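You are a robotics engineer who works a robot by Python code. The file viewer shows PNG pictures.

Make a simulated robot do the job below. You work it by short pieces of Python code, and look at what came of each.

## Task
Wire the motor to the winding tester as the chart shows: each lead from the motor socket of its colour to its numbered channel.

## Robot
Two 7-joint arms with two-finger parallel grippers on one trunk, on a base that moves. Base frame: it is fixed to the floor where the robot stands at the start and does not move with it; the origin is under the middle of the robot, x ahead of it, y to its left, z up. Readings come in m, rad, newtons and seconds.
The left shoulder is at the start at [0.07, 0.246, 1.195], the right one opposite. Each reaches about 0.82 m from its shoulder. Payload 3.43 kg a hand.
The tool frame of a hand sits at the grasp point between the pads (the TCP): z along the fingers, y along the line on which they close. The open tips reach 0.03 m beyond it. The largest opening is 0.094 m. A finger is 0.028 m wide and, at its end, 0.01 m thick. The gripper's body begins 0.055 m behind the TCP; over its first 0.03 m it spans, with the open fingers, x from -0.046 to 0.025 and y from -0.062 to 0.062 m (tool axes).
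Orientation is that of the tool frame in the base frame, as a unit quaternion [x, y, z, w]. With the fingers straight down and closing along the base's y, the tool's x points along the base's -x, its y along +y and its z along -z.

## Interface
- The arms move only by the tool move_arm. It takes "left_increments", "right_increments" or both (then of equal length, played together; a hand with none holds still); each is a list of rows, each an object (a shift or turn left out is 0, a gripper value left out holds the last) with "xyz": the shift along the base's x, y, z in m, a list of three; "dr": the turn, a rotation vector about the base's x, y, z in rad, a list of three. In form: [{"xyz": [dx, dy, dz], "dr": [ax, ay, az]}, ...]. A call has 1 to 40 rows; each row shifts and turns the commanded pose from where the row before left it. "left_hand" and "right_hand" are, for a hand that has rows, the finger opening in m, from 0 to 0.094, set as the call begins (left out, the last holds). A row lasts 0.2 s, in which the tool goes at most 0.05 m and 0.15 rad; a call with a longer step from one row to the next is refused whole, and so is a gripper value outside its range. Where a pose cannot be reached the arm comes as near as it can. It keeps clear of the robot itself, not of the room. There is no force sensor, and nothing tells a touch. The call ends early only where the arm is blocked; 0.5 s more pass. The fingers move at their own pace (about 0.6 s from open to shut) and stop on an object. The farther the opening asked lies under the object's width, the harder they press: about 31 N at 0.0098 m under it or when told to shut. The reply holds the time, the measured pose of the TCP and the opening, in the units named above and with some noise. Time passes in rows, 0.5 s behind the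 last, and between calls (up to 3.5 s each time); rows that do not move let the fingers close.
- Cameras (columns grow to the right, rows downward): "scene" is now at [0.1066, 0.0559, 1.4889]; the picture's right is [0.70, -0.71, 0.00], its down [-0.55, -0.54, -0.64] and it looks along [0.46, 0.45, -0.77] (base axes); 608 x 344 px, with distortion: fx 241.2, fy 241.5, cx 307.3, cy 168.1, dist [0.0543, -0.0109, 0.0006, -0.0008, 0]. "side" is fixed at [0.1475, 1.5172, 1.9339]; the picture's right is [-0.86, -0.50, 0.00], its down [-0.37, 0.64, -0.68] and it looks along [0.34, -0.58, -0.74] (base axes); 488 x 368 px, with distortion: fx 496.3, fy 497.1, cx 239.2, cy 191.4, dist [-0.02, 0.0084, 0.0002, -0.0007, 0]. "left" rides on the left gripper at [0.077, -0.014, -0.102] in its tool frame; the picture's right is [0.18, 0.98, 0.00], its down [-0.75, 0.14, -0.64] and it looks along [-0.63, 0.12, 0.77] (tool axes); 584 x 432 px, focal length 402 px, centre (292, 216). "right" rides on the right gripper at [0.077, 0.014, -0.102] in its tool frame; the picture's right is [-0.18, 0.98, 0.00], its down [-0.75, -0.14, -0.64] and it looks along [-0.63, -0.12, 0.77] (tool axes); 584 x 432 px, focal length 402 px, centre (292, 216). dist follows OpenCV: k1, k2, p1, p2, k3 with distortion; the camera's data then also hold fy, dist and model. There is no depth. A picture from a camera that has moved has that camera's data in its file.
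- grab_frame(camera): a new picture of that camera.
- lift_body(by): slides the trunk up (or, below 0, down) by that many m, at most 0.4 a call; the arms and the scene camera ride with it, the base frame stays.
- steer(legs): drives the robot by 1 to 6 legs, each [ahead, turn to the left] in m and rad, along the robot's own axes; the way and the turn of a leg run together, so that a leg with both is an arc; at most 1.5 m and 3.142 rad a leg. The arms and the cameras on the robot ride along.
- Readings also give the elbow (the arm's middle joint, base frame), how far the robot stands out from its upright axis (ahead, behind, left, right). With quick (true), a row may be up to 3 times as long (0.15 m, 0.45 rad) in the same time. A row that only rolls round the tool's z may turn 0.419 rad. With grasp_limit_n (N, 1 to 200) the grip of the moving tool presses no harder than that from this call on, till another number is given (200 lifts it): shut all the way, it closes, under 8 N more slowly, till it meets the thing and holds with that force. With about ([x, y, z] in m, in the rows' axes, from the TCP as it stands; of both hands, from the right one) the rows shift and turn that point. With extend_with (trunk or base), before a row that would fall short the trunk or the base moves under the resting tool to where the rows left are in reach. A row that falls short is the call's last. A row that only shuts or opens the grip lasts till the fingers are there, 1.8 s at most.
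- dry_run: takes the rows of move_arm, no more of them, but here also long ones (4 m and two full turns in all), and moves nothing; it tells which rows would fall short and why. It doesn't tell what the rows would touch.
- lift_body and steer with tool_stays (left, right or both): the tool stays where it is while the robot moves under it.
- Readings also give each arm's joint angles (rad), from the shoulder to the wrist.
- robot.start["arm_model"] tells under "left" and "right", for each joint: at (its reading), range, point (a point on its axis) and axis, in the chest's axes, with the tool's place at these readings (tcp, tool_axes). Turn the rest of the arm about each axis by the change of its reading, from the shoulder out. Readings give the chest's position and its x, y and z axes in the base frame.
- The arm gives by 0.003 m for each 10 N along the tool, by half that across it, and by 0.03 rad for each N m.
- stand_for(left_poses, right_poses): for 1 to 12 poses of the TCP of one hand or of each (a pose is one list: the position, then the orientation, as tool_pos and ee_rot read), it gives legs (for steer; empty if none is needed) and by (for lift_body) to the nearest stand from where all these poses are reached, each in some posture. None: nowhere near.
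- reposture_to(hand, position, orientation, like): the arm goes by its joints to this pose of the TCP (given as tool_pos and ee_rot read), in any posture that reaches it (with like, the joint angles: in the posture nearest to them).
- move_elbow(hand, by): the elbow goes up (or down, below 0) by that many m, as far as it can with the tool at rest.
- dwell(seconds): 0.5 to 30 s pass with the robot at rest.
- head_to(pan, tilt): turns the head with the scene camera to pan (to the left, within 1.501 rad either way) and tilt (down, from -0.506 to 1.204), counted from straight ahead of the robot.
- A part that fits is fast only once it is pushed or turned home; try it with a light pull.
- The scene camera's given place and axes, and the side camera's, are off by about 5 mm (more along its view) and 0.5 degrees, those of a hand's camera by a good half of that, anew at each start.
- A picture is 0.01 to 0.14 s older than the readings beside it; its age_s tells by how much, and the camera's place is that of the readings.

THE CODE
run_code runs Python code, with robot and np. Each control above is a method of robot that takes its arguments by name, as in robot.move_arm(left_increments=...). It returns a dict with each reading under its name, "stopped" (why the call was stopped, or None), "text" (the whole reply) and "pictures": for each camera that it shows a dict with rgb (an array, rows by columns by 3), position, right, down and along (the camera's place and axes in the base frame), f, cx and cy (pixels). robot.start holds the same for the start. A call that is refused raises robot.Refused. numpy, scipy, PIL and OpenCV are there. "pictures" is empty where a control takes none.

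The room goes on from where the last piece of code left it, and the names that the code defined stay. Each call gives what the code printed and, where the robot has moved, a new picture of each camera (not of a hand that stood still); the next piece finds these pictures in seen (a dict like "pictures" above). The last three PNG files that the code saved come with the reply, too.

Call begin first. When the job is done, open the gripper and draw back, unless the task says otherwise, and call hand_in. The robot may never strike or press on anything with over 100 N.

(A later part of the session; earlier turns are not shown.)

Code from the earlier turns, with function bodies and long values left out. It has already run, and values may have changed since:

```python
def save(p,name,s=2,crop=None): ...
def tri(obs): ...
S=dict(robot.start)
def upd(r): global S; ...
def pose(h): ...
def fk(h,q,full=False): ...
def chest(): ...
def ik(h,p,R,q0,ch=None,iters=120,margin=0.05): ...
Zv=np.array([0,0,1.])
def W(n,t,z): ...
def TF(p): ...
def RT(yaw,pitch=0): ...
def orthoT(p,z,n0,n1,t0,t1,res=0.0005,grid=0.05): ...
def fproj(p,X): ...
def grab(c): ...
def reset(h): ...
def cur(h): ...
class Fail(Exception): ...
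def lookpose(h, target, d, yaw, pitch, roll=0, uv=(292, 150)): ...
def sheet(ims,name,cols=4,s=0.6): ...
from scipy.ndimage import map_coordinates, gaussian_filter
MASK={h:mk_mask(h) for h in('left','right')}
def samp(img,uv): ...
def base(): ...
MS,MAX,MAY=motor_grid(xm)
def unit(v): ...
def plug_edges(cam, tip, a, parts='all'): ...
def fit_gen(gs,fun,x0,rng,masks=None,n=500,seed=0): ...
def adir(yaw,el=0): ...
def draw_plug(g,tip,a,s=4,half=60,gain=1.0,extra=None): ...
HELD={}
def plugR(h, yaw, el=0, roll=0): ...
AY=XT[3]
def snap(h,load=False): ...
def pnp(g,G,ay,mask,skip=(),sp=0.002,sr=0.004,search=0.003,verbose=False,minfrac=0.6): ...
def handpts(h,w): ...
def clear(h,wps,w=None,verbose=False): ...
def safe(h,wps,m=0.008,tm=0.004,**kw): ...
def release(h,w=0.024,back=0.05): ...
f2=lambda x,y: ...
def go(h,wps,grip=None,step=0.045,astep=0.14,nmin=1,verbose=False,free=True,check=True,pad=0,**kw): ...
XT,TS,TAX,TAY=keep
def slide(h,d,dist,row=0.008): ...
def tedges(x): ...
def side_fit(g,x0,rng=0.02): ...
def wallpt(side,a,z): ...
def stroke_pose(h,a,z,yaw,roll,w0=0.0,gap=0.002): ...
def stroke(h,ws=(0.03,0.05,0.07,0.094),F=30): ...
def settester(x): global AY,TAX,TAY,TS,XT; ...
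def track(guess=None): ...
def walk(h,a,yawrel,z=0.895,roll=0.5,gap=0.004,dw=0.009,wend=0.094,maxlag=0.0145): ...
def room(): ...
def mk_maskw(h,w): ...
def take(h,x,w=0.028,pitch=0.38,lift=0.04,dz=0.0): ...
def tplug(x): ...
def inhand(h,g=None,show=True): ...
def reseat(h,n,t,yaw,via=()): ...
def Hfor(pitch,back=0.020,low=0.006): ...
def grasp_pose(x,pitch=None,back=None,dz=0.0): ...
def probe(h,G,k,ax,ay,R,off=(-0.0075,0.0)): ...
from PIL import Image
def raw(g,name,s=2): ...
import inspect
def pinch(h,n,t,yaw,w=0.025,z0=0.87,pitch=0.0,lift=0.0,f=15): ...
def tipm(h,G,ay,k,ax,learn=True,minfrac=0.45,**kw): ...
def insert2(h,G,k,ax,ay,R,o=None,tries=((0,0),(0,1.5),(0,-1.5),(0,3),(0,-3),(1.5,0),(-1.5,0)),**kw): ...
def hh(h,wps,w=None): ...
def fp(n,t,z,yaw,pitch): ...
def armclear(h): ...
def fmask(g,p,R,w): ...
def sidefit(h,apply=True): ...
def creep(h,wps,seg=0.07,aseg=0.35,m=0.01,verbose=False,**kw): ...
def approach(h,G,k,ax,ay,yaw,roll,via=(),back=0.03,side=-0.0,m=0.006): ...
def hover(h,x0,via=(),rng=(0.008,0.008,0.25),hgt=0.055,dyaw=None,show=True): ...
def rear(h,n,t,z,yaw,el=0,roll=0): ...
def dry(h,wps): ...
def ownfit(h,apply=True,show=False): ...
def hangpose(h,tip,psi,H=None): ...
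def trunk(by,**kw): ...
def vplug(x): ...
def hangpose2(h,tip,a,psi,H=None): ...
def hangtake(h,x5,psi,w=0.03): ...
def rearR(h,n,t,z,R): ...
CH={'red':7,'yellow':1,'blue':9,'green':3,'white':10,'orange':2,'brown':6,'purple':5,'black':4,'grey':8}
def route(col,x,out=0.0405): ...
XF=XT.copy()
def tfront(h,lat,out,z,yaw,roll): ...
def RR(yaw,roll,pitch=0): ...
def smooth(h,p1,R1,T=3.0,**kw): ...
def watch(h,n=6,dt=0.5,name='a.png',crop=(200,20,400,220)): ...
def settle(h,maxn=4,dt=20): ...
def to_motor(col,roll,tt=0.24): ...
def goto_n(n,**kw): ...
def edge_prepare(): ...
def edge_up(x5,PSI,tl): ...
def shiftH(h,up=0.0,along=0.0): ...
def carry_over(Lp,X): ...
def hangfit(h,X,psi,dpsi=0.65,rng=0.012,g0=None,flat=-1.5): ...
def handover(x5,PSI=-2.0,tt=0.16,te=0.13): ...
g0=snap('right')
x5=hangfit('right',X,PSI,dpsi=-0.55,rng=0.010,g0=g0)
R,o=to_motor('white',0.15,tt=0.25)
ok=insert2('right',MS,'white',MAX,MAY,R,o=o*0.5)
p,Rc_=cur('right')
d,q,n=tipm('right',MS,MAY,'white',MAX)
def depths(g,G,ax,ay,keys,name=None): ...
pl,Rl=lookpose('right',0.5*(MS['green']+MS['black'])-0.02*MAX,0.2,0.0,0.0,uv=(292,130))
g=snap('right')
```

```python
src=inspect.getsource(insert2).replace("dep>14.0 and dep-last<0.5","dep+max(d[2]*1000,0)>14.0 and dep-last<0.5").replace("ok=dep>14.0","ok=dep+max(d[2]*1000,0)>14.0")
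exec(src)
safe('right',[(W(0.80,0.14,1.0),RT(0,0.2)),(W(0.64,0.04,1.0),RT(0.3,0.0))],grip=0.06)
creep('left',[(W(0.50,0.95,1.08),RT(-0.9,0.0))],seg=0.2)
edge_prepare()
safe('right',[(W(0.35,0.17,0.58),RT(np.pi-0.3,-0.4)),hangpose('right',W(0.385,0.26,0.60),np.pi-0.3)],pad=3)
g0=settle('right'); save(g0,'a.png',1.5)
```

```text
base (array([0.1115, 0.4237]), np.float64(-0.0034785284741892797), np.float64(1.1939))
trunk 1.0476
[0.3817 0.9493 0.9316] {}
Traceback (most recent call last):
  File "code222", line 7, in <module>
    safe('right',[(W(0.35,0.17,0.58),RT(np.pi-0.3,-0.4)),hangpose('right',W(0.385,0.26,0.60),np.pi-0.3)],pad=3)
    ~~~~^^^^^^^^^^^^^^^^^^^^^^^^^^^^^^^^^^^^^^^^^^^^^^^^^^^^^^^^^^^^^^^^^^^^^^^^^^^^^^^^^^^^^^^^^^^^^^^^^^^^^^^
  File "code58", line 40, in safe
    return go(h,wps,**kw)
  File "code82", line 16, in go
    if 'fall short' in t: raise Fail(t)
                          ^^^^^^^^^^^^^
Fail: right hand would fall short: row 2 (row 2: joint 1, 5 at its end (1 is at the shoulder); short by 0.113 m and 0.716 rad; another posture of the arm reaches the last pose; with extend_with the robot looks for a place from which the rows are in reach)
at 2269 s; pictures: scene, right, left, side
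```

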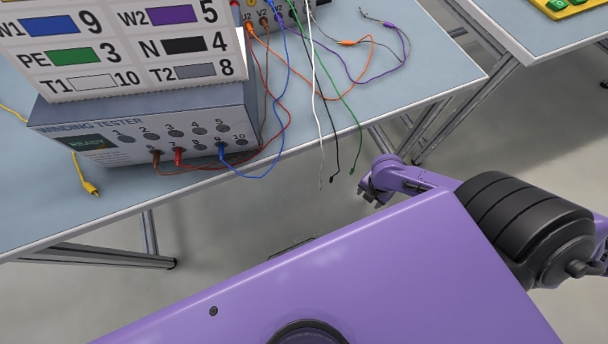

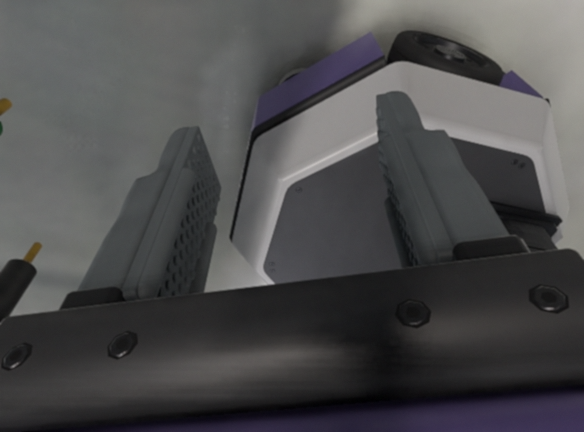

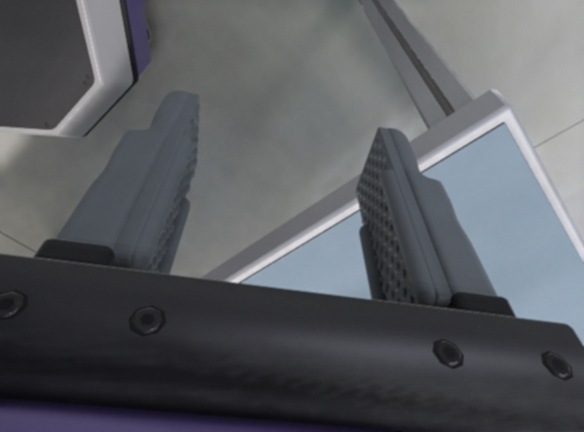

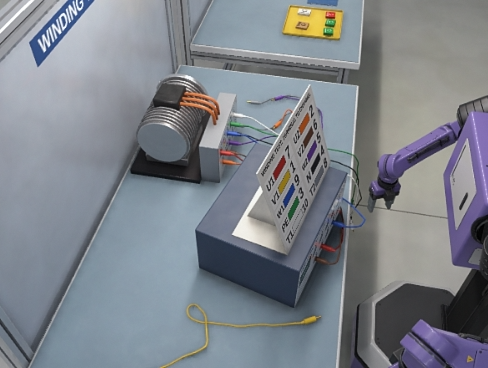

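```python
print(S['right_joint angles'],TF(np.array(S['right_elbow'])))
def swivel(h,qt,steps=60):
    """null-space path from the present posture: prints postures along it"""
    p,R=cur(h); q=np.array(S[h+'_joint angles']); c,C=chest(); out=[]
    for sg in(1,-1):
        qq=q.copy(); prev=None
        for i in range(steps):
            P_,Q,pts,axs=fk(h,qq,True); J=np.vstack([np.cross(axs,P_-pts).T,0.3*axs.T]); v=np.linalg.svd(J)[2][-1]
            v=v*(sg if prev is None else np.sign(v@prev)); prev=v
            qq,e=ik(h,p,R,qq+0.1*v,iters=10,margin=0.0)
            if i%4==3: out.append((sg*i,np.round(qq,2).tolist(),np.round(TF(c+C@fk(h,qq,True)[2][3]),2).tolist(),round(e,4)))
            if e>0.002: break
    for o in sorted(out): print(o)
swivel('right',None,40)
```

```text
[2.51, 2.227, -0.202, 2.185, -2.138, -1.518, -0.941] [ 0.0952 -0.049   0.8825]
(-39, [2.45, 2.57, -0.04, 2.18, -2.21, -1.7, -1.14], [0.05, 0.02, 0.84], np.float64(0.0))
(-35, [2.45, 2.57, -0.04, 2.18, -2.21, -1.7, -1.14], [0.05, 0.02, 0.84], np.float64(0.0))
(-31, [2.45, 2.57, -0.04, 2.18, -2.21, -1.7, -1.14], [0.05, 0.02, 0.84], np.float64(0.0))
(-27, [2.45, 2.57, -0.04, 2.18, -2.21, -1.7, -1.14], [0.05, 0.02, 0.84], np.float64(0.0))
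(-23, [2.45, 2.57, -0.04, 2.18, -2.21, -1.7, -1.14], [0.05, 0.02, 0.84], np.float64(0.0))
(-19, [2.45, 2.57, -0.04, 2.18, -2.21, -1.7, -1.14], [0.05, 0.02, 0.84], np.float64(0.0))
(-15, [2.45, 2.57, -0.04, 2.18, -2.21, -1.7, -1.14], [0.05, 0.02, 0.84], np.float64(0.0))
(-11, [2.45, 2.57, -0.04, 2.18, -2.21, -1.7, -1.14], [0.05, 0.02, 0.84], np.float64(0.0))
(-7, [2.45, 2.57, -0.04, 2.18, -2.21, -1.7, -1.14], [0.05, 0.02, 0.84], np.float64(0.0))
(-3, [2.46, 2.51, -0.06, 2.18, -2.2, -1.67, -1.11], [0.06, 0.01, 0.85], np.float64(0.0))
(3, [2.65, 2.0, -0.42, 2.18, -2.12, -1.36, -0.81], [0.14, -0.08, 0.92], np.float64(0.0001))
(7, [2.87, 1.87, -0.68, 2.18, -2.12, -1.26, -0.73], [0.18, -0.09, 0.94], np.float64(0.0))
(11, [2.97, 1.84, -0.79, 2.19, -2.12, -1.24, -0.7], [0.18, -0.1, 0.95], np.float64(0.0001))
(15, [2.97, 1.84, -0.79, 2.19, -2.12, -1.24, -0.7], [0.18, -0.1, 0.95], np.float64(0.0001))
(19, [2.97, 1.84, -0.79, 2.19, -2.12, -1.24, -0.7], [0.18, -0.1, 0.95], np.float64(0.0001))
(23, [2.97, 1.84, -0.79, 2.19, -2.12, -1.24, -0.7], [0.18, -0.1, 0.95], np.float64(0.0001))
(27, [2.97, 1.84, -0.79, 2.19, -2.12, -1.24, -0.7], [0.18, -0.1, 0.95], np.float64(0.0001))
(31, [2.97, 1.84, -0.79, 2.19, -2.12, -1.24, -0.7], [0.18, -0.1, 0.95], np.float64(0.0001))
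(35, [2.97, 1.84, -0.79, 2.19, -2.12, -1.24, -0.7], [0.18, -0.1, 0.95], np.float64(0.0001))
(39, [2.97, 1.84, -0.79, 2.19, -2.12, -1.24, -0.7], [0.18, -0.1, 0.95], np.float64(0.0001))
at 2269 s; pictures: none, as the robot has not moved
```

```python
def jpath(h,p,R,like):
    q0=np.array(S[h+'_joint angles']); q1,e=ik(h,p,R,np.array(like)); c,C=chest(); HP=handpts(h,S[h+'_grip_width']); print(np.round(q1,2),e)
    for u in np.linspace(0,1,7):
        P_,Q,pts,_=fk(h,q0+(q1-q0)*u,True); Hh=TF(c+(P_+HP@Q.T)@C.T); print(' ',np.round(TF(c+C@P_),2),'n max %.2f z %.2f..%.2f'%(Hh[:,0].max(),Hh[:,2].min(),Hh[:,2].max()),'elbow',np.round(TF(c+C@pts[3]),2))
    return q1
def repost(h,p,R,like):
    r=upd(robot.reposture_to(hand=h,position=list(map(float,p)),orientation=R.as_quat().tolist(),like=list(map(float,like)))); upd(robot.dwell(seconds=0.5)); reset(h); print(S[h+'_joint angles'],TF(pose(h)[0]))
q1=jpath('right',W(0.33,0.08,0.58),RT(2.0,0),[1.42,1.17,0.63,2.19,-2.19,-0.96,-0.33])
```

```text
[ 1.53  1.5   0.51  2.23 -2.21 -0.93 -0.64] 4.3302887127511804e-05
  [0.36 0.12 0.57] n max 0.41 z 0.54..0.73 elbow [ 0.1  -0.05  0.88]
  [0.34 0.08 0.57] n max 0.40 z 0.54..0.74 elbow [ 0.09 -0.07  0.92]
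  [0.33 0.04 0.58] n max 0.39 z 0.55..0.74 elbow [ 0.1  -0.09  0.96]
  [0.33 0.03 0.58] n max 0.38 z 0.55..0.75 elbow [ 0.12 -0.1   0.99]
  [0.33 0.03 0.59] n max 0.38 z 0.55..0.75 elbow [ 0.15 -0.11  1.01]
  [0.33 0.05 0.59] n max 0.38 z 0.55..0.75 elbow [ 0.18 -0.11  1.02]
  [0.33 0.08 0.58] n max 0.38 z 0.55..0.74 elbow [ 0.21 -0.11  1.02]
at 2269 s; pictures: none, as the robot has not moved
```

```python
repost('right',W(0.33,0.08,0.58),RT(2.0,0),q1)
r=upd(robot.move_elbow(hand='right',by=-0.0)) if False else None
wp=[(W(0.35,0.17,0.58),RT(np.pi-0.3,-0.4)),hangpose('right',W(0.39,0.26,0.60),np.pi-0.3)]
print(dry('right',wp)); safe('right',wp,pad=3); print(S['right_joint angles'])
g0=settle('right'); save(g0,'a.png',1.5)
```

```text
[1.813, 1.522, 0.243, 2.253, -2.19, -0.935, -0.66] [0.3297 0.0786 0.58  ]
ok
[0.62, 0.656, 1.025, 2.176, -2.587, -2.779, 0.195]
 motion 0.101
 motion 0.077
 motion 0.072
 motion 0.113
at 2361 s; pictures: scene, right, side, a.png
```

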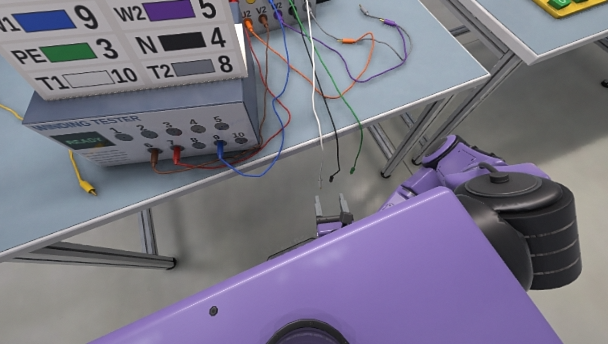

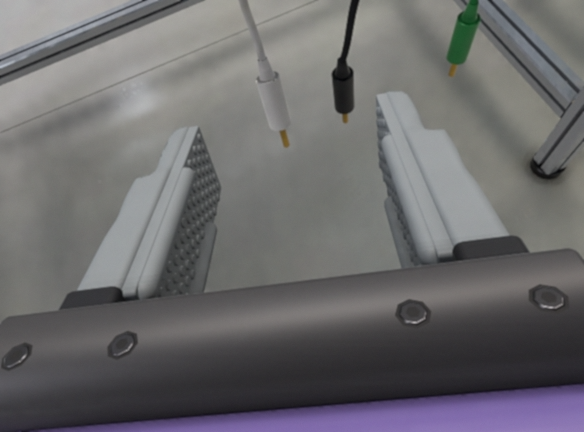

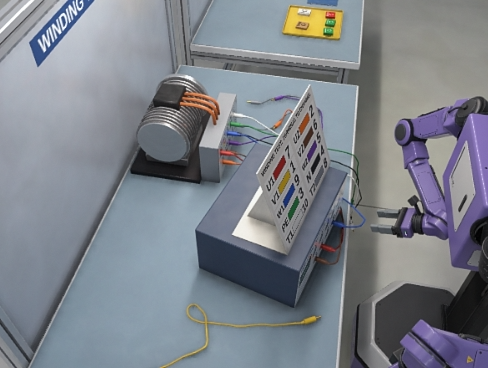

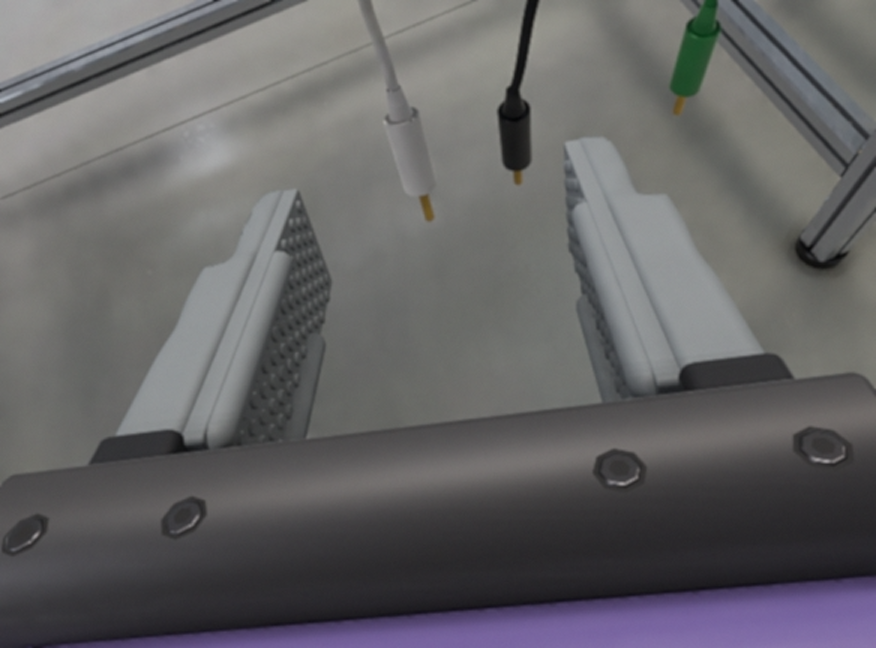

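```python
X,e=tri([(seen['scene'],320.5,190),(g0,287,147)]); print(TF(X),e)
def hangfit(h,X,psi,dpsi=0.65,rng=0.012,g0=None,flat=-1.5,tilt=0.3):
    gs=[g0 if g0 is not None else snap(h)]; m=mk_maskw(h,0.06)
    for fl in(flat,-1.35,-1.13):
        p2,R2=lookpose(h,X+0.03*Zv,0.225,psi+dpsi,fl,uv=(292,110))
        if dry(h,[(p2,R2)])=='ok': break
    safe(h,[(p2,R2)],pad=4,grip=0.06); gs.append(snap(h))
    x,s_=fit_gen(gs,vplug,np.r_[TF(X)+[0,0,0.031],0,0],[rng]*3+[tilt]*2,[m,m],n=5000)
    p,R=hangpose2(h,*vplug(x),psi); safe(h,[(p+0.035*adir(psi)+0.02*Zv,R)],pad=4); gs.append(snap(h))
    x5,s5=fit_gen(gs,vplug,x,[0.002,0.002,0.002,0.08,0.08],[m,m,m],n=400)
    print(fl,x,'%.2f'%s_,x5,'%.2f'%s5)
    sheet([draw_plug(g,*vplug(x5),s=3,half=60,gain=1.4) for g in gs],'b.png',3,1); return x5
PSI=np.pi-0.3
x5=hangfit('right',X,PSI,dpsi=0.6,rng=0.014,g0=g0,flat=-1.35)
```

```text
[0.4396 0.2574 0.5609] [0.001, 0.001]
-1.35 [ 0.4581  0.2539  0.5803 -0.3414  0.0687] 5.96 [ 0.4586  0.2542  0.5798 -0.3445  0.0623] 5.59
at 2365 s; pictures: scene, right, side, b.png
```

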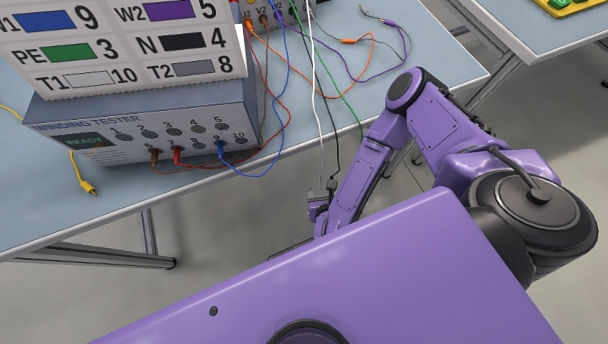

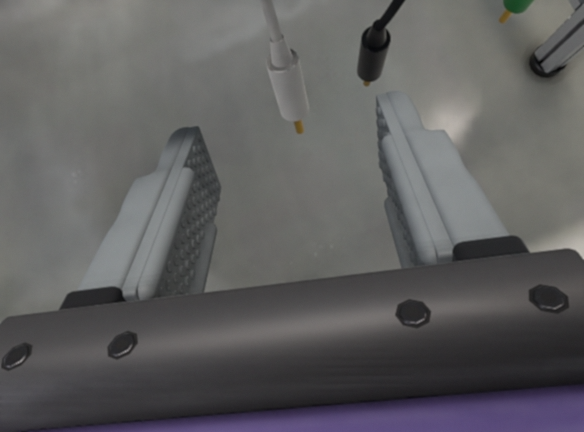

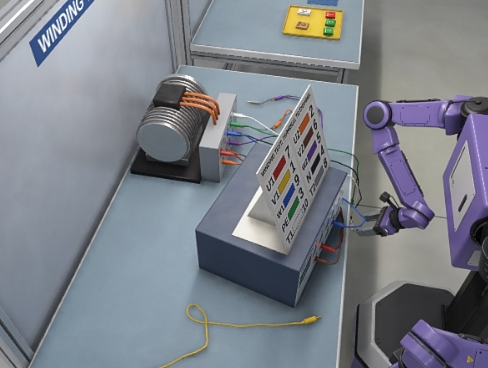

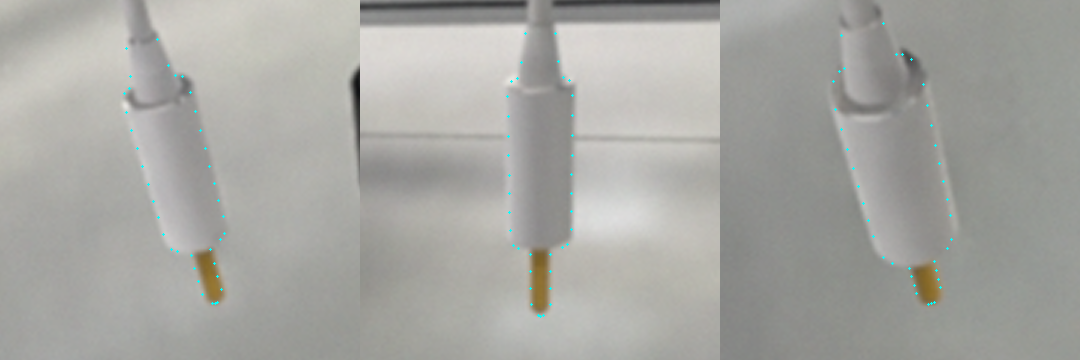

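```python
p,R=hangpose2('right',*vplug(x5),PSI); print(clear('right',[(p,R)],0.024))
def edge_up(x5,PSI,tl,dt=0.02):
    ok=hangtake('right',x5,PSI,w=0.024)
    if not ok: raise Fail('no plug')
    n,t,z=TF(vplug(x5)[0]-0.056*vplug(x5)[1]); R0=cur('right')[1]
    wp=[rearR('right',n-0.012,t+dt,z+0.025,R0),rearR('right',0.435,0.5*(t+tl)+0.02,max(0.66,z+0.06),RT(2.3,-0.6)),rearR('right',0.42,tl,max(0.71,z+0.09),RT(1.7,0.0))]
    creep('right',wp,seg=0.1,aseg=0.5,step=0.02); trunk(1.194-base()[2],tool_stays='right')
    creep('right',[rearR('right',0.41,tl-0.02,0.79,RT(1.4,0.44)),rearR('right',0.42,tl-0.01,0.89,plugR('right',1.0,0,0.1))],seg=0.1,aseg=0.5,step=0.02)
edge_up(x5,PSI,0.31)
creep('right',[tfront('right',-0.01,0.09,0.90,0.4,0.1),tfront('right',0.0,0.076,0.885,AY,0.1)],seg=0.1,aseg=0.5,step=0.02)
gs=grab('scene'); save(gs,'b.png',4,crop=(100,20,420,240))
```

```text
{}
width 0.0114 [-0.0303  0.041   0.4344  0.      0.    ]
trunk 1.1955
Traceback (most recent call last):
  File "code227", line 9, in edge_up
    creep('right',[rearR('right',0.41,tl-0.02,0.79,RT(1.4,0.44)),rearR('right',0.42,tl-0.01,0.89,plugR('right',1.0,0,0.1))],seg=0.1,aseg=0.5,step=0.02)
    ~~~~~^^^^^^^^^^^^^^^^^^^^^^^^^^^^^^^^^^^^^^^^^^^^^^^^^^^^^^^^^^^^^^^^^^^^^^^^^^^^^^^^^^^^^^^^^^^^^^^^^^^^^^^^^^^^^^^^^^^^^^^^^^^^^^^^^^^^^^^^^^^^^^
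  File "code145", line 10, in creep
    safe(h,wp,m=m,**kw); ac=armclear(h)
    ~~~~^^^^^^^^^^^^^^^
  File "code58", line 40, in safe
    return go(h,wps,**kw)
  File "code82", line 16, in go
    if 'fall short' in t: raise Fail(t)
                          ^^^^^^^^^^^^^
Fail: right hand would fall short: row 1 (row 1: joint 4 at its end (1 is at the shoulder); short by 0.006 m and 0.017 rad; the last pose is in reach with the trunk moved by 0.05 m; with extend_with the robot looks for a place from which the rows are in reach)
at 2382 s; pictures: scene, right, left, side, a.png
```

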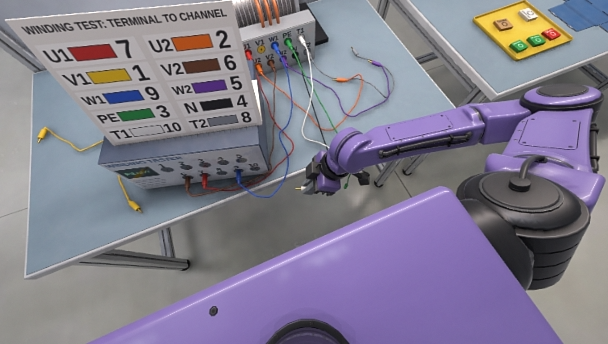

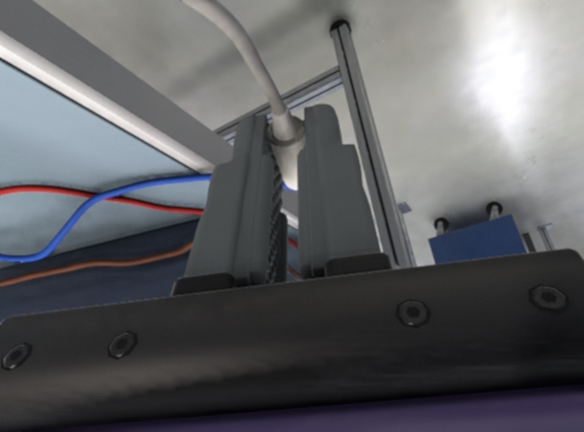

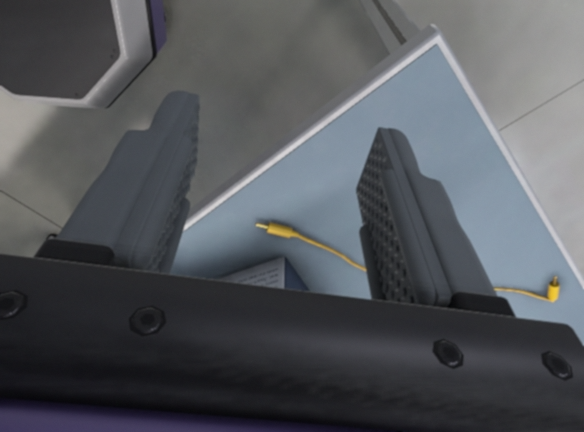

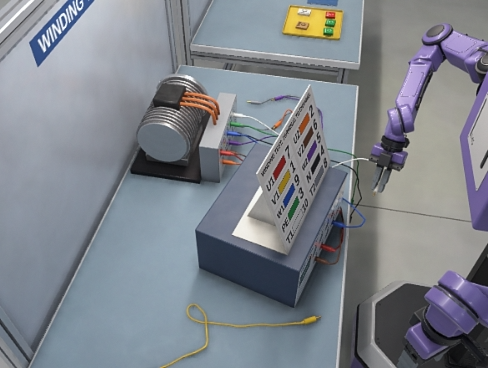

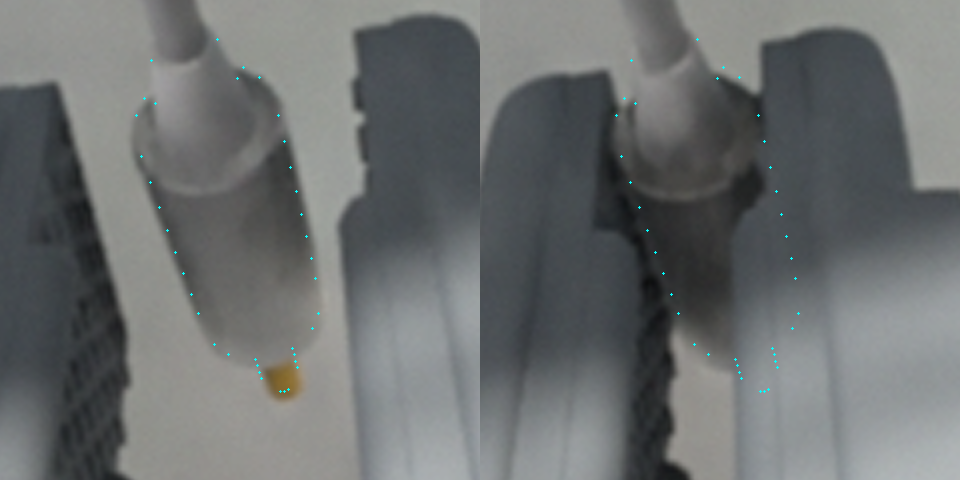

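```python
shiftH('right',0.0012)
print(TF(pose('right')[0]))
creep('right',[rearR('right',0.445,0.30,0.85,plugR('right',1.2,0,0.0)),rearR('right',0.455,0.33,0.895,plugR('right',0.9,0,0.0))],seg=0.1,aseg=0.5,step=0.02)
creep('right',[tfront('right',-0.01,0.085,0.90,0.3,0.05),tfront('right',0.0,0.074,0.885,AY,0.05)],seg=0.1,aseg=0.5,step=0.02)
gs=grab('scene'); save(gs,'b.png',4,crop=(100,20,420,240))
```

```text
[0.4191 0.3045 0.8643]
at 2389 s; pictures: scene, right, side, b.png
```

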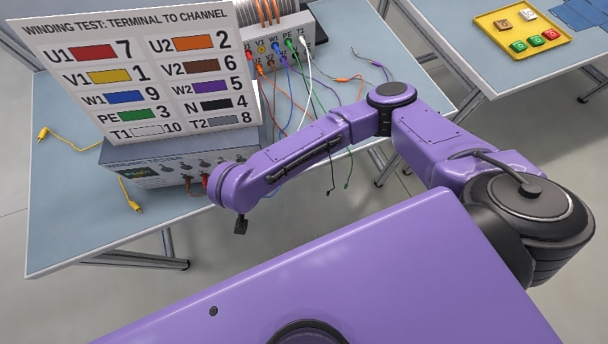

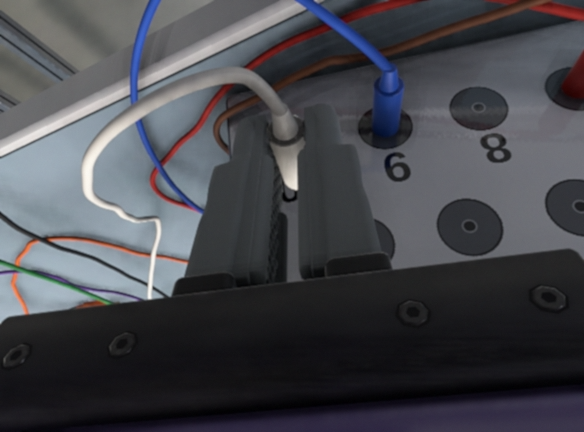

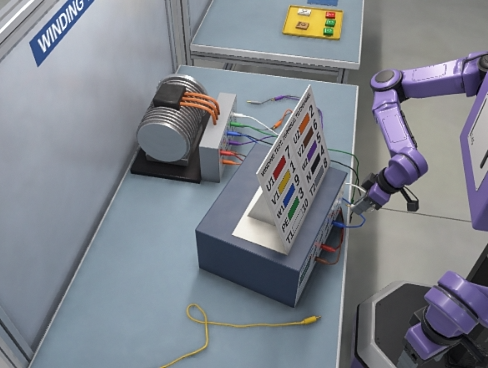

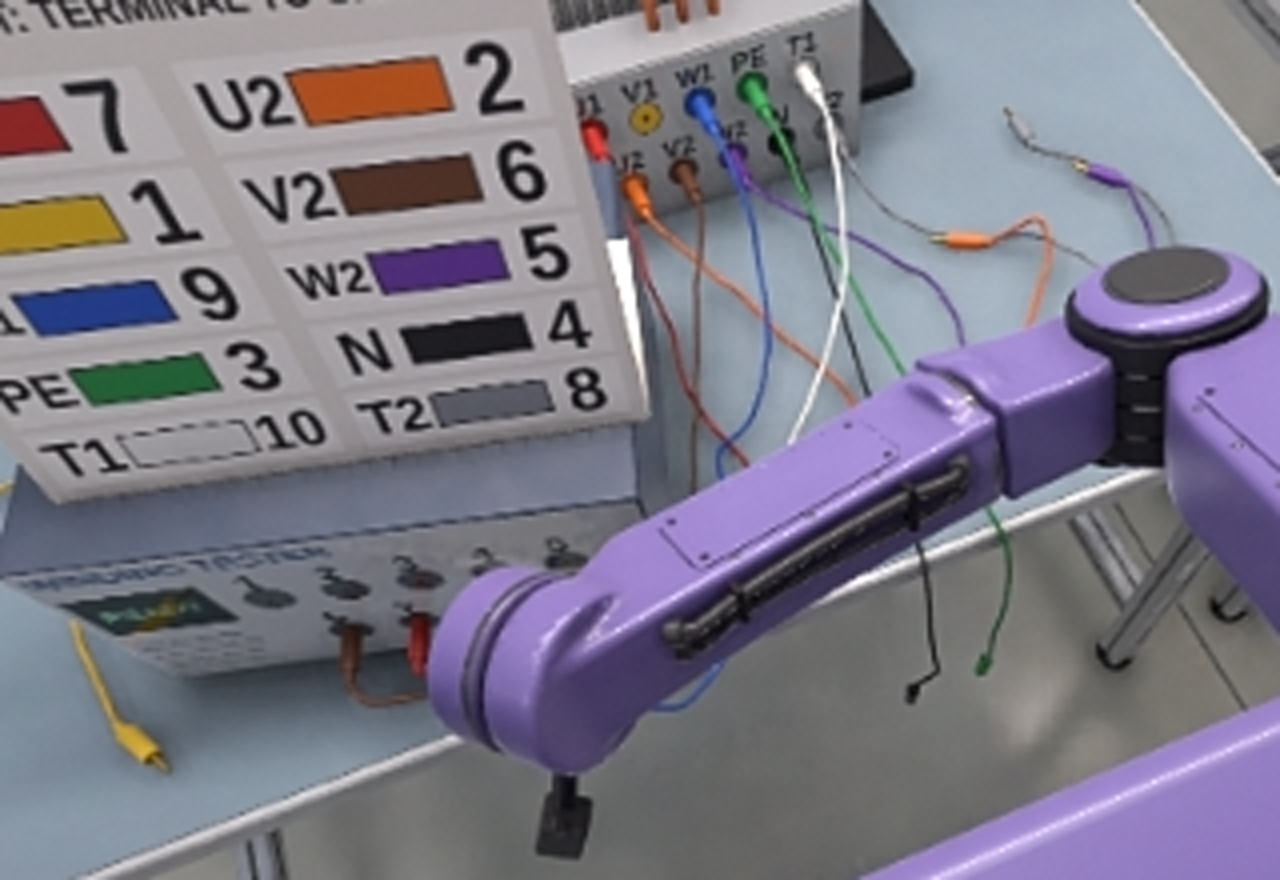

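```python
import inspect
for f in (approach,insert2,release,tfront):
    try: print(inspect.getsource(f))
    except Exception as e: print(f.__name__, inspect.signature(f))
R,o=approach('right',TS,10,TAX,TAY,AY,0.05,back=0.018)
print(o)
```

```text
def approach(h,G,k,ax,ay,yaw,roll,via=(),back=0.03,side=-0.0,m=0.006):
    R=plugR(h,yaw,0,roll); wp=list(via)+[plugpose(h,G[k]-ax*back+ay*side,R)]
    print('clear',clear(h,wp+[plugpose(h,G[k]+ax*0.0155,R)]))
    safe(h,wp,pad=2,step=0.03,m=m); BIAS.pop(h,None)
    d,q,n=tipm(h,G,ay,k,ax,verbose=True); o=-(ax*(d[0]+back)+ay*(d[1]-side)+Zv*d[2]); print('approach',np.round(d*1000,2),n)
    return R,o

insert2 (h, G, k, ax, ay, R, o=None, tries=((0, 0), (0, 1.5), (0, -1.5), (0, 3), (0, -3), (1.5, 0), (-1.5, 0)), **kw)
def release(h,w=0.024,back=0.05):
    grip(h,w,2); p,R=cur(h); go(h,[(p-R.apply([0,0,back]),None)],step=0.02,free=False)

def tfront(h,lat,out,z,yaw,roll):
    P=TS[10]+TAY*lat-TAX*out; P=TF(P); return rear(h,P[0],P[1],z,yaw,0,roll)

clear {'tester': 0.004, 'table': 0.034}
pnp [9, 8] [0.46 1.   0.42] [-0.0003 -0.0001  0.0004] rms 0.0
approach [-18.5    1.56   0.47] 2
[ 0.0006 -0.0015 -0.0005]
at 2390 s; pictures: scene, right, side
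```

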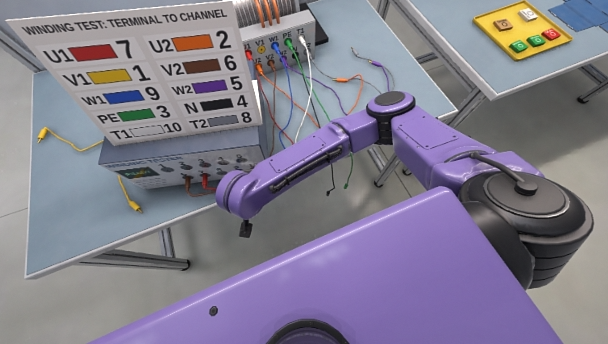

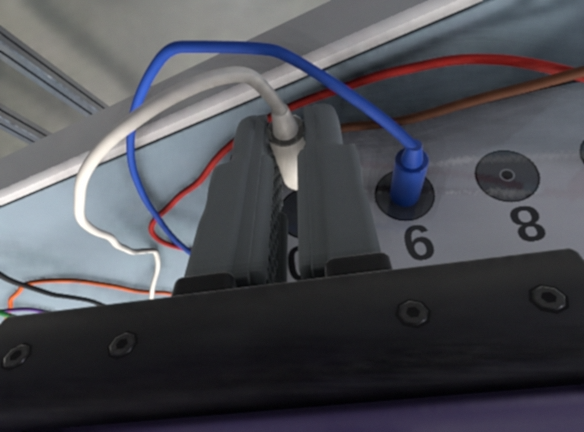

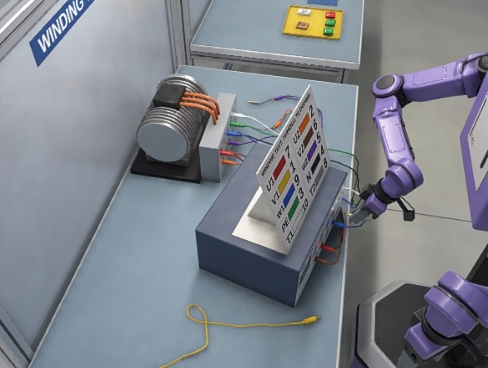

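```python
r=insert2('right',TS,10,TAX,TAY,R,o=o*0.5); print(r)
```

```text
aligned? [-4.69  0.74  0.38] 2
 try 0 0 [ 4.64 -0.42  0.04] 2
  cmd 9 real [ 7.7  -0.38  0.  ] 2 rot [-0.001  0.003  0.003] 0.0114
  cmd 13 real [10.15 -0.34 -0.06] 2 rot [-0.001  0.004  0.005] 0.0114
  cmd 17 real [11.52 -0.34 -0.05] 2 rot [0.002 0.009 0.005] 0.0114
  cmd 20 real [15.48 -0.32 -0.02] 2 rot [0.002 0.01  0.006] 0.0114
  cmd 22.5 real [16.12 -0.29 -0.05] 2 rot [0.002 0.011 0.006] 0.0114
  cmd 24.5 real [15.96 -0.32 -0.03] 2 rot [0.003 0.014 0.004] 0.0114
 relaxed 16.11, light pull: depth [15.86 -0.38  0.15]
 seated 10 15.96
True
at 2397 s; pictures: scene, right, side
```

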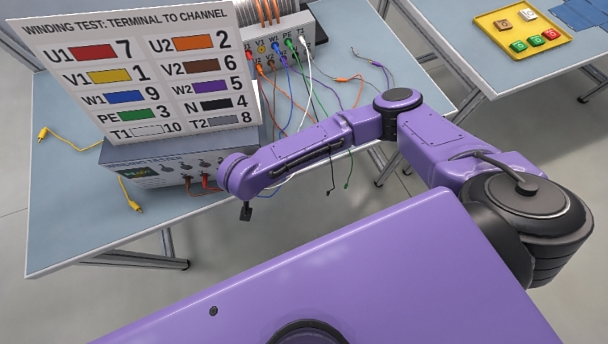

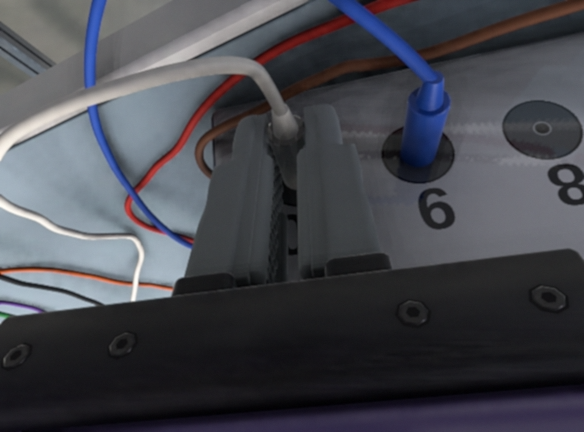

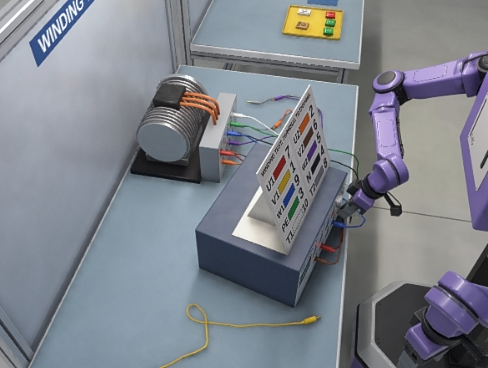

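```python
release('right',back=0.06)
grab('right','a.png')
p,Rc=cur('right'); print(TF(p))
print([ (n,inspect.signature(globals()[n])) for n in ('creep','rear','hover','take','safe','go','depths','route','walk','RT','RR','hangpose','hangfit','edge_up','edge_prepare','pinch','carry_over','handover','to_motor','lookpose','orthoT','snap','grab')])
```

```text
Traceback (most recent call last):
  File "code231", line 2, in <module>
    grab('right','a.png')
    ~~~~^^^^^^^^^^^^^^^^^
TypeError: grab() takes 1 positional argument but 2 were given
at 2399 s; pictures: scene, right, side
```

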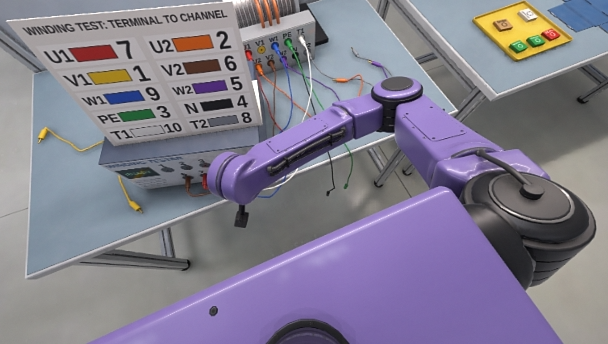

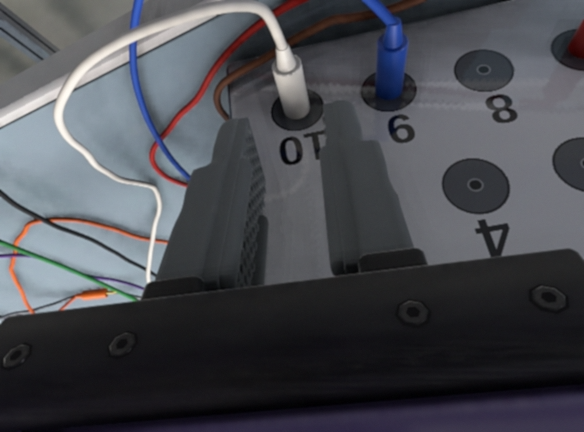

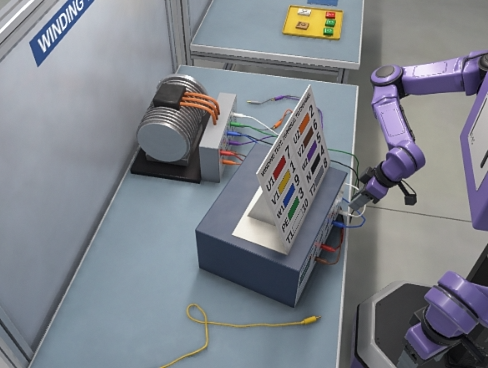

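```python
print(TF(cur('right')[0]),HELD)
```

```text
[0.4823 0.4377 0.9226] {'right': array([-0.0308,  0.0399,  0.4344,  0.    ,  0.    ])}
at 2399 s; pictures: none, as the robot has not moved
```

```python
creep('right',[(W(0.45,0.38,0.98),RT(0.0,0.3)),(W(0.50,0.15,1.02),RT(0.2,0.2)),(W(0.66,0.02,1.04),RT(0.3,0.0))],seg=0.12,grip=0.06)
g=snap('right')
Image.fromarray(orthoT(g,0.806,0.45,0.95,-0.25,0.40,res=0.0007)).save('a.png')
```

```text
at 2405 s; pictures: scene, right, side, a.png
```

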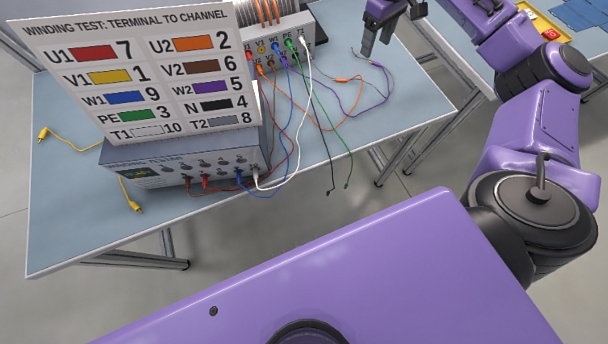

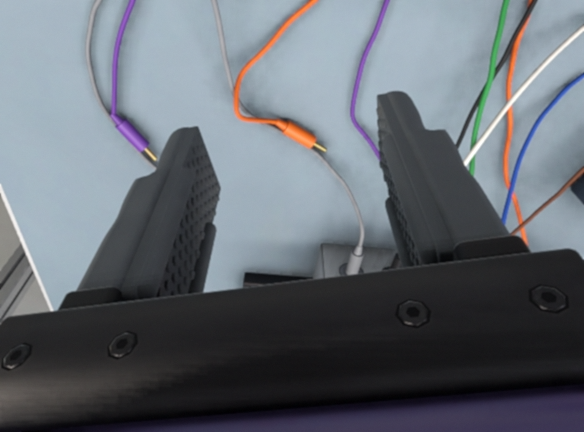

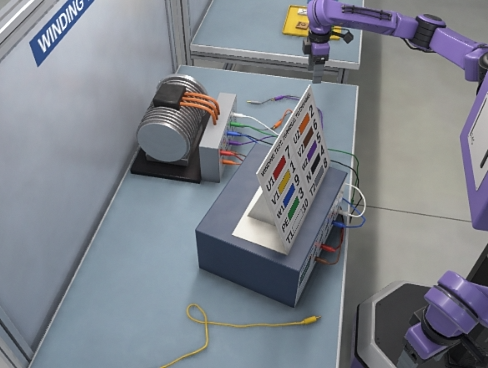

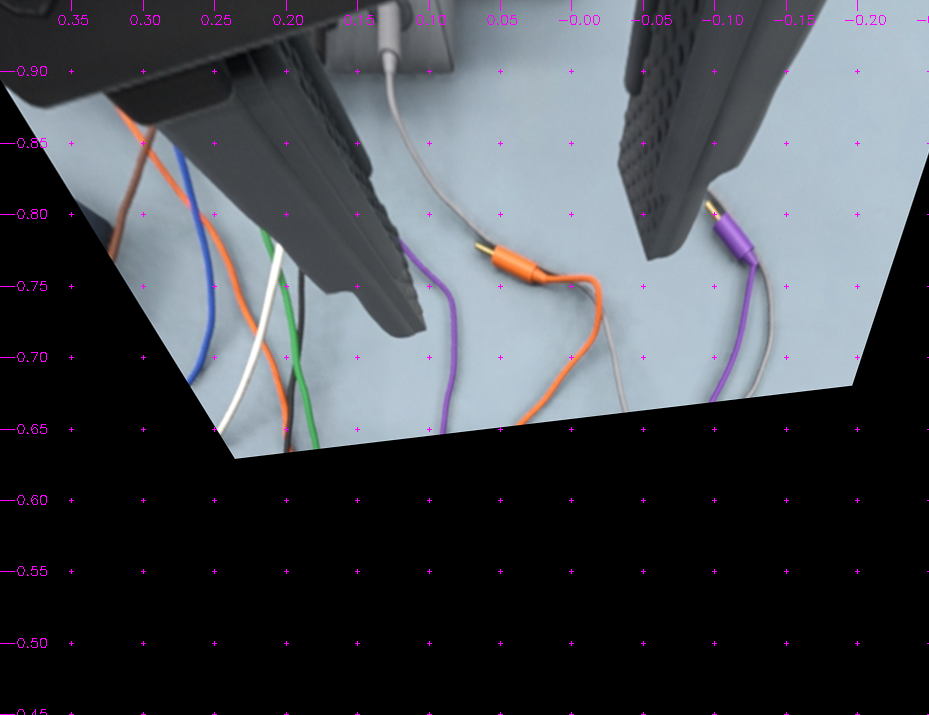

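```python
p,R=lookpose('right',W(0.70,0.10,0.80),0.40,0.0,0.35,uv=(292,60)); print(TF(p),dry('right',[(p,R)]))
creep('right',[(p,R)],seg=0.12,grip=0.094)
g=snap('right')
Image.fromarray(orthoT(g,0.806,0.45,0.95,-0.25,0.40,res=0.0007)).save('a.png')
print({c:(round(route(c,XT),3),round(route(c,XF),3)) for c in CH})
```

```text
[0.559  0.1104 1.0432] ok
{'red': (np.float64(0.528), np.float64(0.563)), 'yellow': (np.float64(0.604), np.float64(0.585)), 'blue': (np.float64(0.47), np.float64(0.403)), 'green': (np.float64(0.554), np.float64(0.467)), 'white': (np.float64(0.481), np.float64(0.379)), 'orange': (np.float64(0.555), np.float64(0.564)), 'brown': (np.float64(0.589), np.float64(0.543)), 'purple': (np.float64(0.461), np.float64(0.384)), 'black': (np.float64(0.526), np.float64(0.432)), 'grey': (np.float64(0.572), np.float64(0.463))}
at 2407 s; pictures: scene, right, side, a.png
```

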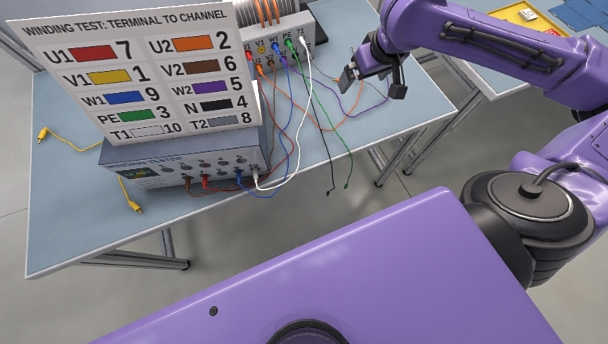

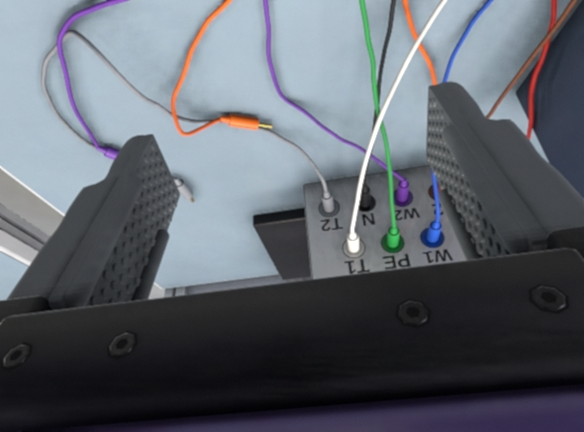

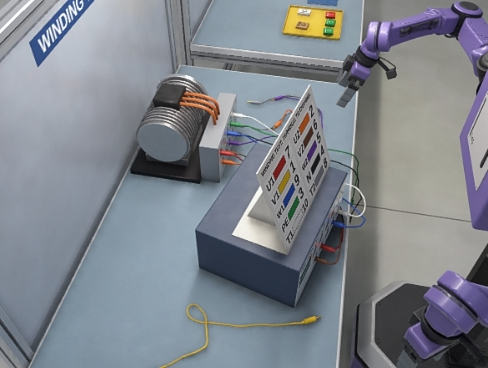

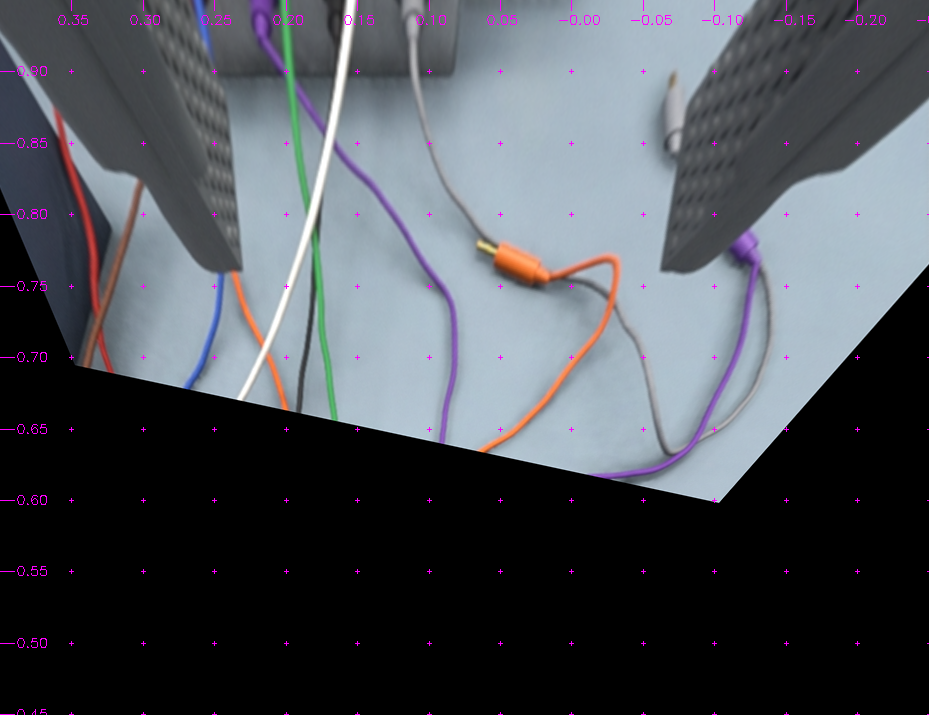

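```python
x5=hover('right',[0.787,-0.110,0.66],[(W(0.66,-0.03,1.0),RT(0.1,0.2))],dyaw=-0.6)
```

```text
Traceback (most recent call last):
  File "code236", line 1, in <module>
    x5=hover('right',[0.787,-0.110,0.66],[(W(0.66,-0.03,1.0),RT(0.1,0.2))],dyaw=-0.6)
  File "code151", line 9, in hover
    safe(h,[(p+hgt*Zv-0.025*a,R)],pad=2); gs.append(snap(h))
    ~~~~^^^^^^^^^^^^^^^^^^^^^^^^^^^^^^^^
  File "code58", line 40, in safe
    return go(h,wps,**kw)
  File "code82", line 16, in go
    if 'fall short' in t: raise Fail(t)
                          ^^^^^^^^^^^^^
Fail: right hand would fall short: row 1 (row 1: the arm is stretched; short by 0.015 m and 0.314 rad; the last pose is in reach with the trunk moved by -0.15 m; with extend_with the robot looks for a place from which the rows are in reach)
at 2410 s; pictures: scene, right, side
```

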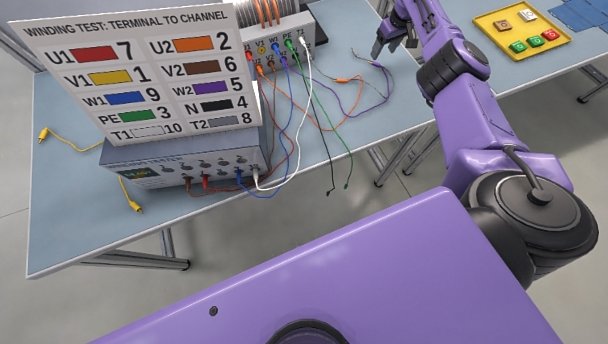

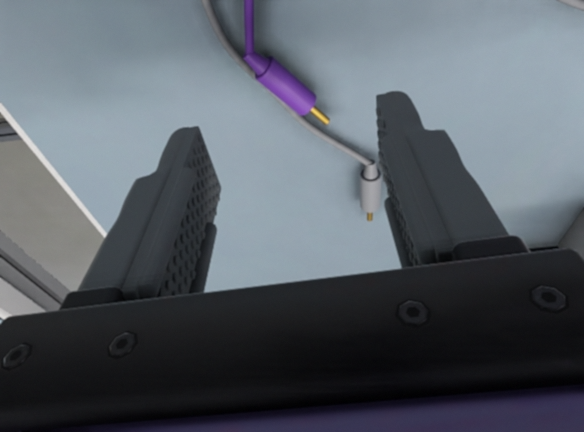

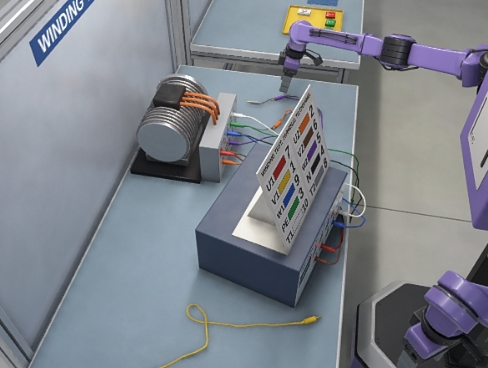

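```python
creep('right',[(W(0.68,-0.09,0.98),RT(0.1,0.2))])
goto_n(0.21); print(base(),armclear('left'),armclear('right'))
x5=hover('right',[0.787,-0.110,0.66],dyaw=-0.6)
```

```text
base (array([0.2083, 0.4227]), np.float64(-0.003889590649538588), np.float64(1.1971))
(array([0.2083, 0.4227]), np.float64(-0.003889590649538588), np.float64(1.1971)) {} {}
flat [ 0.7834 -0.1133  0.6759] 6.65 free [ 0.7827 -0.1133  0.6658  0.8079 -0.0378] 6.88
at 2418 s; pictures: scene, right, left, side, a.png
```

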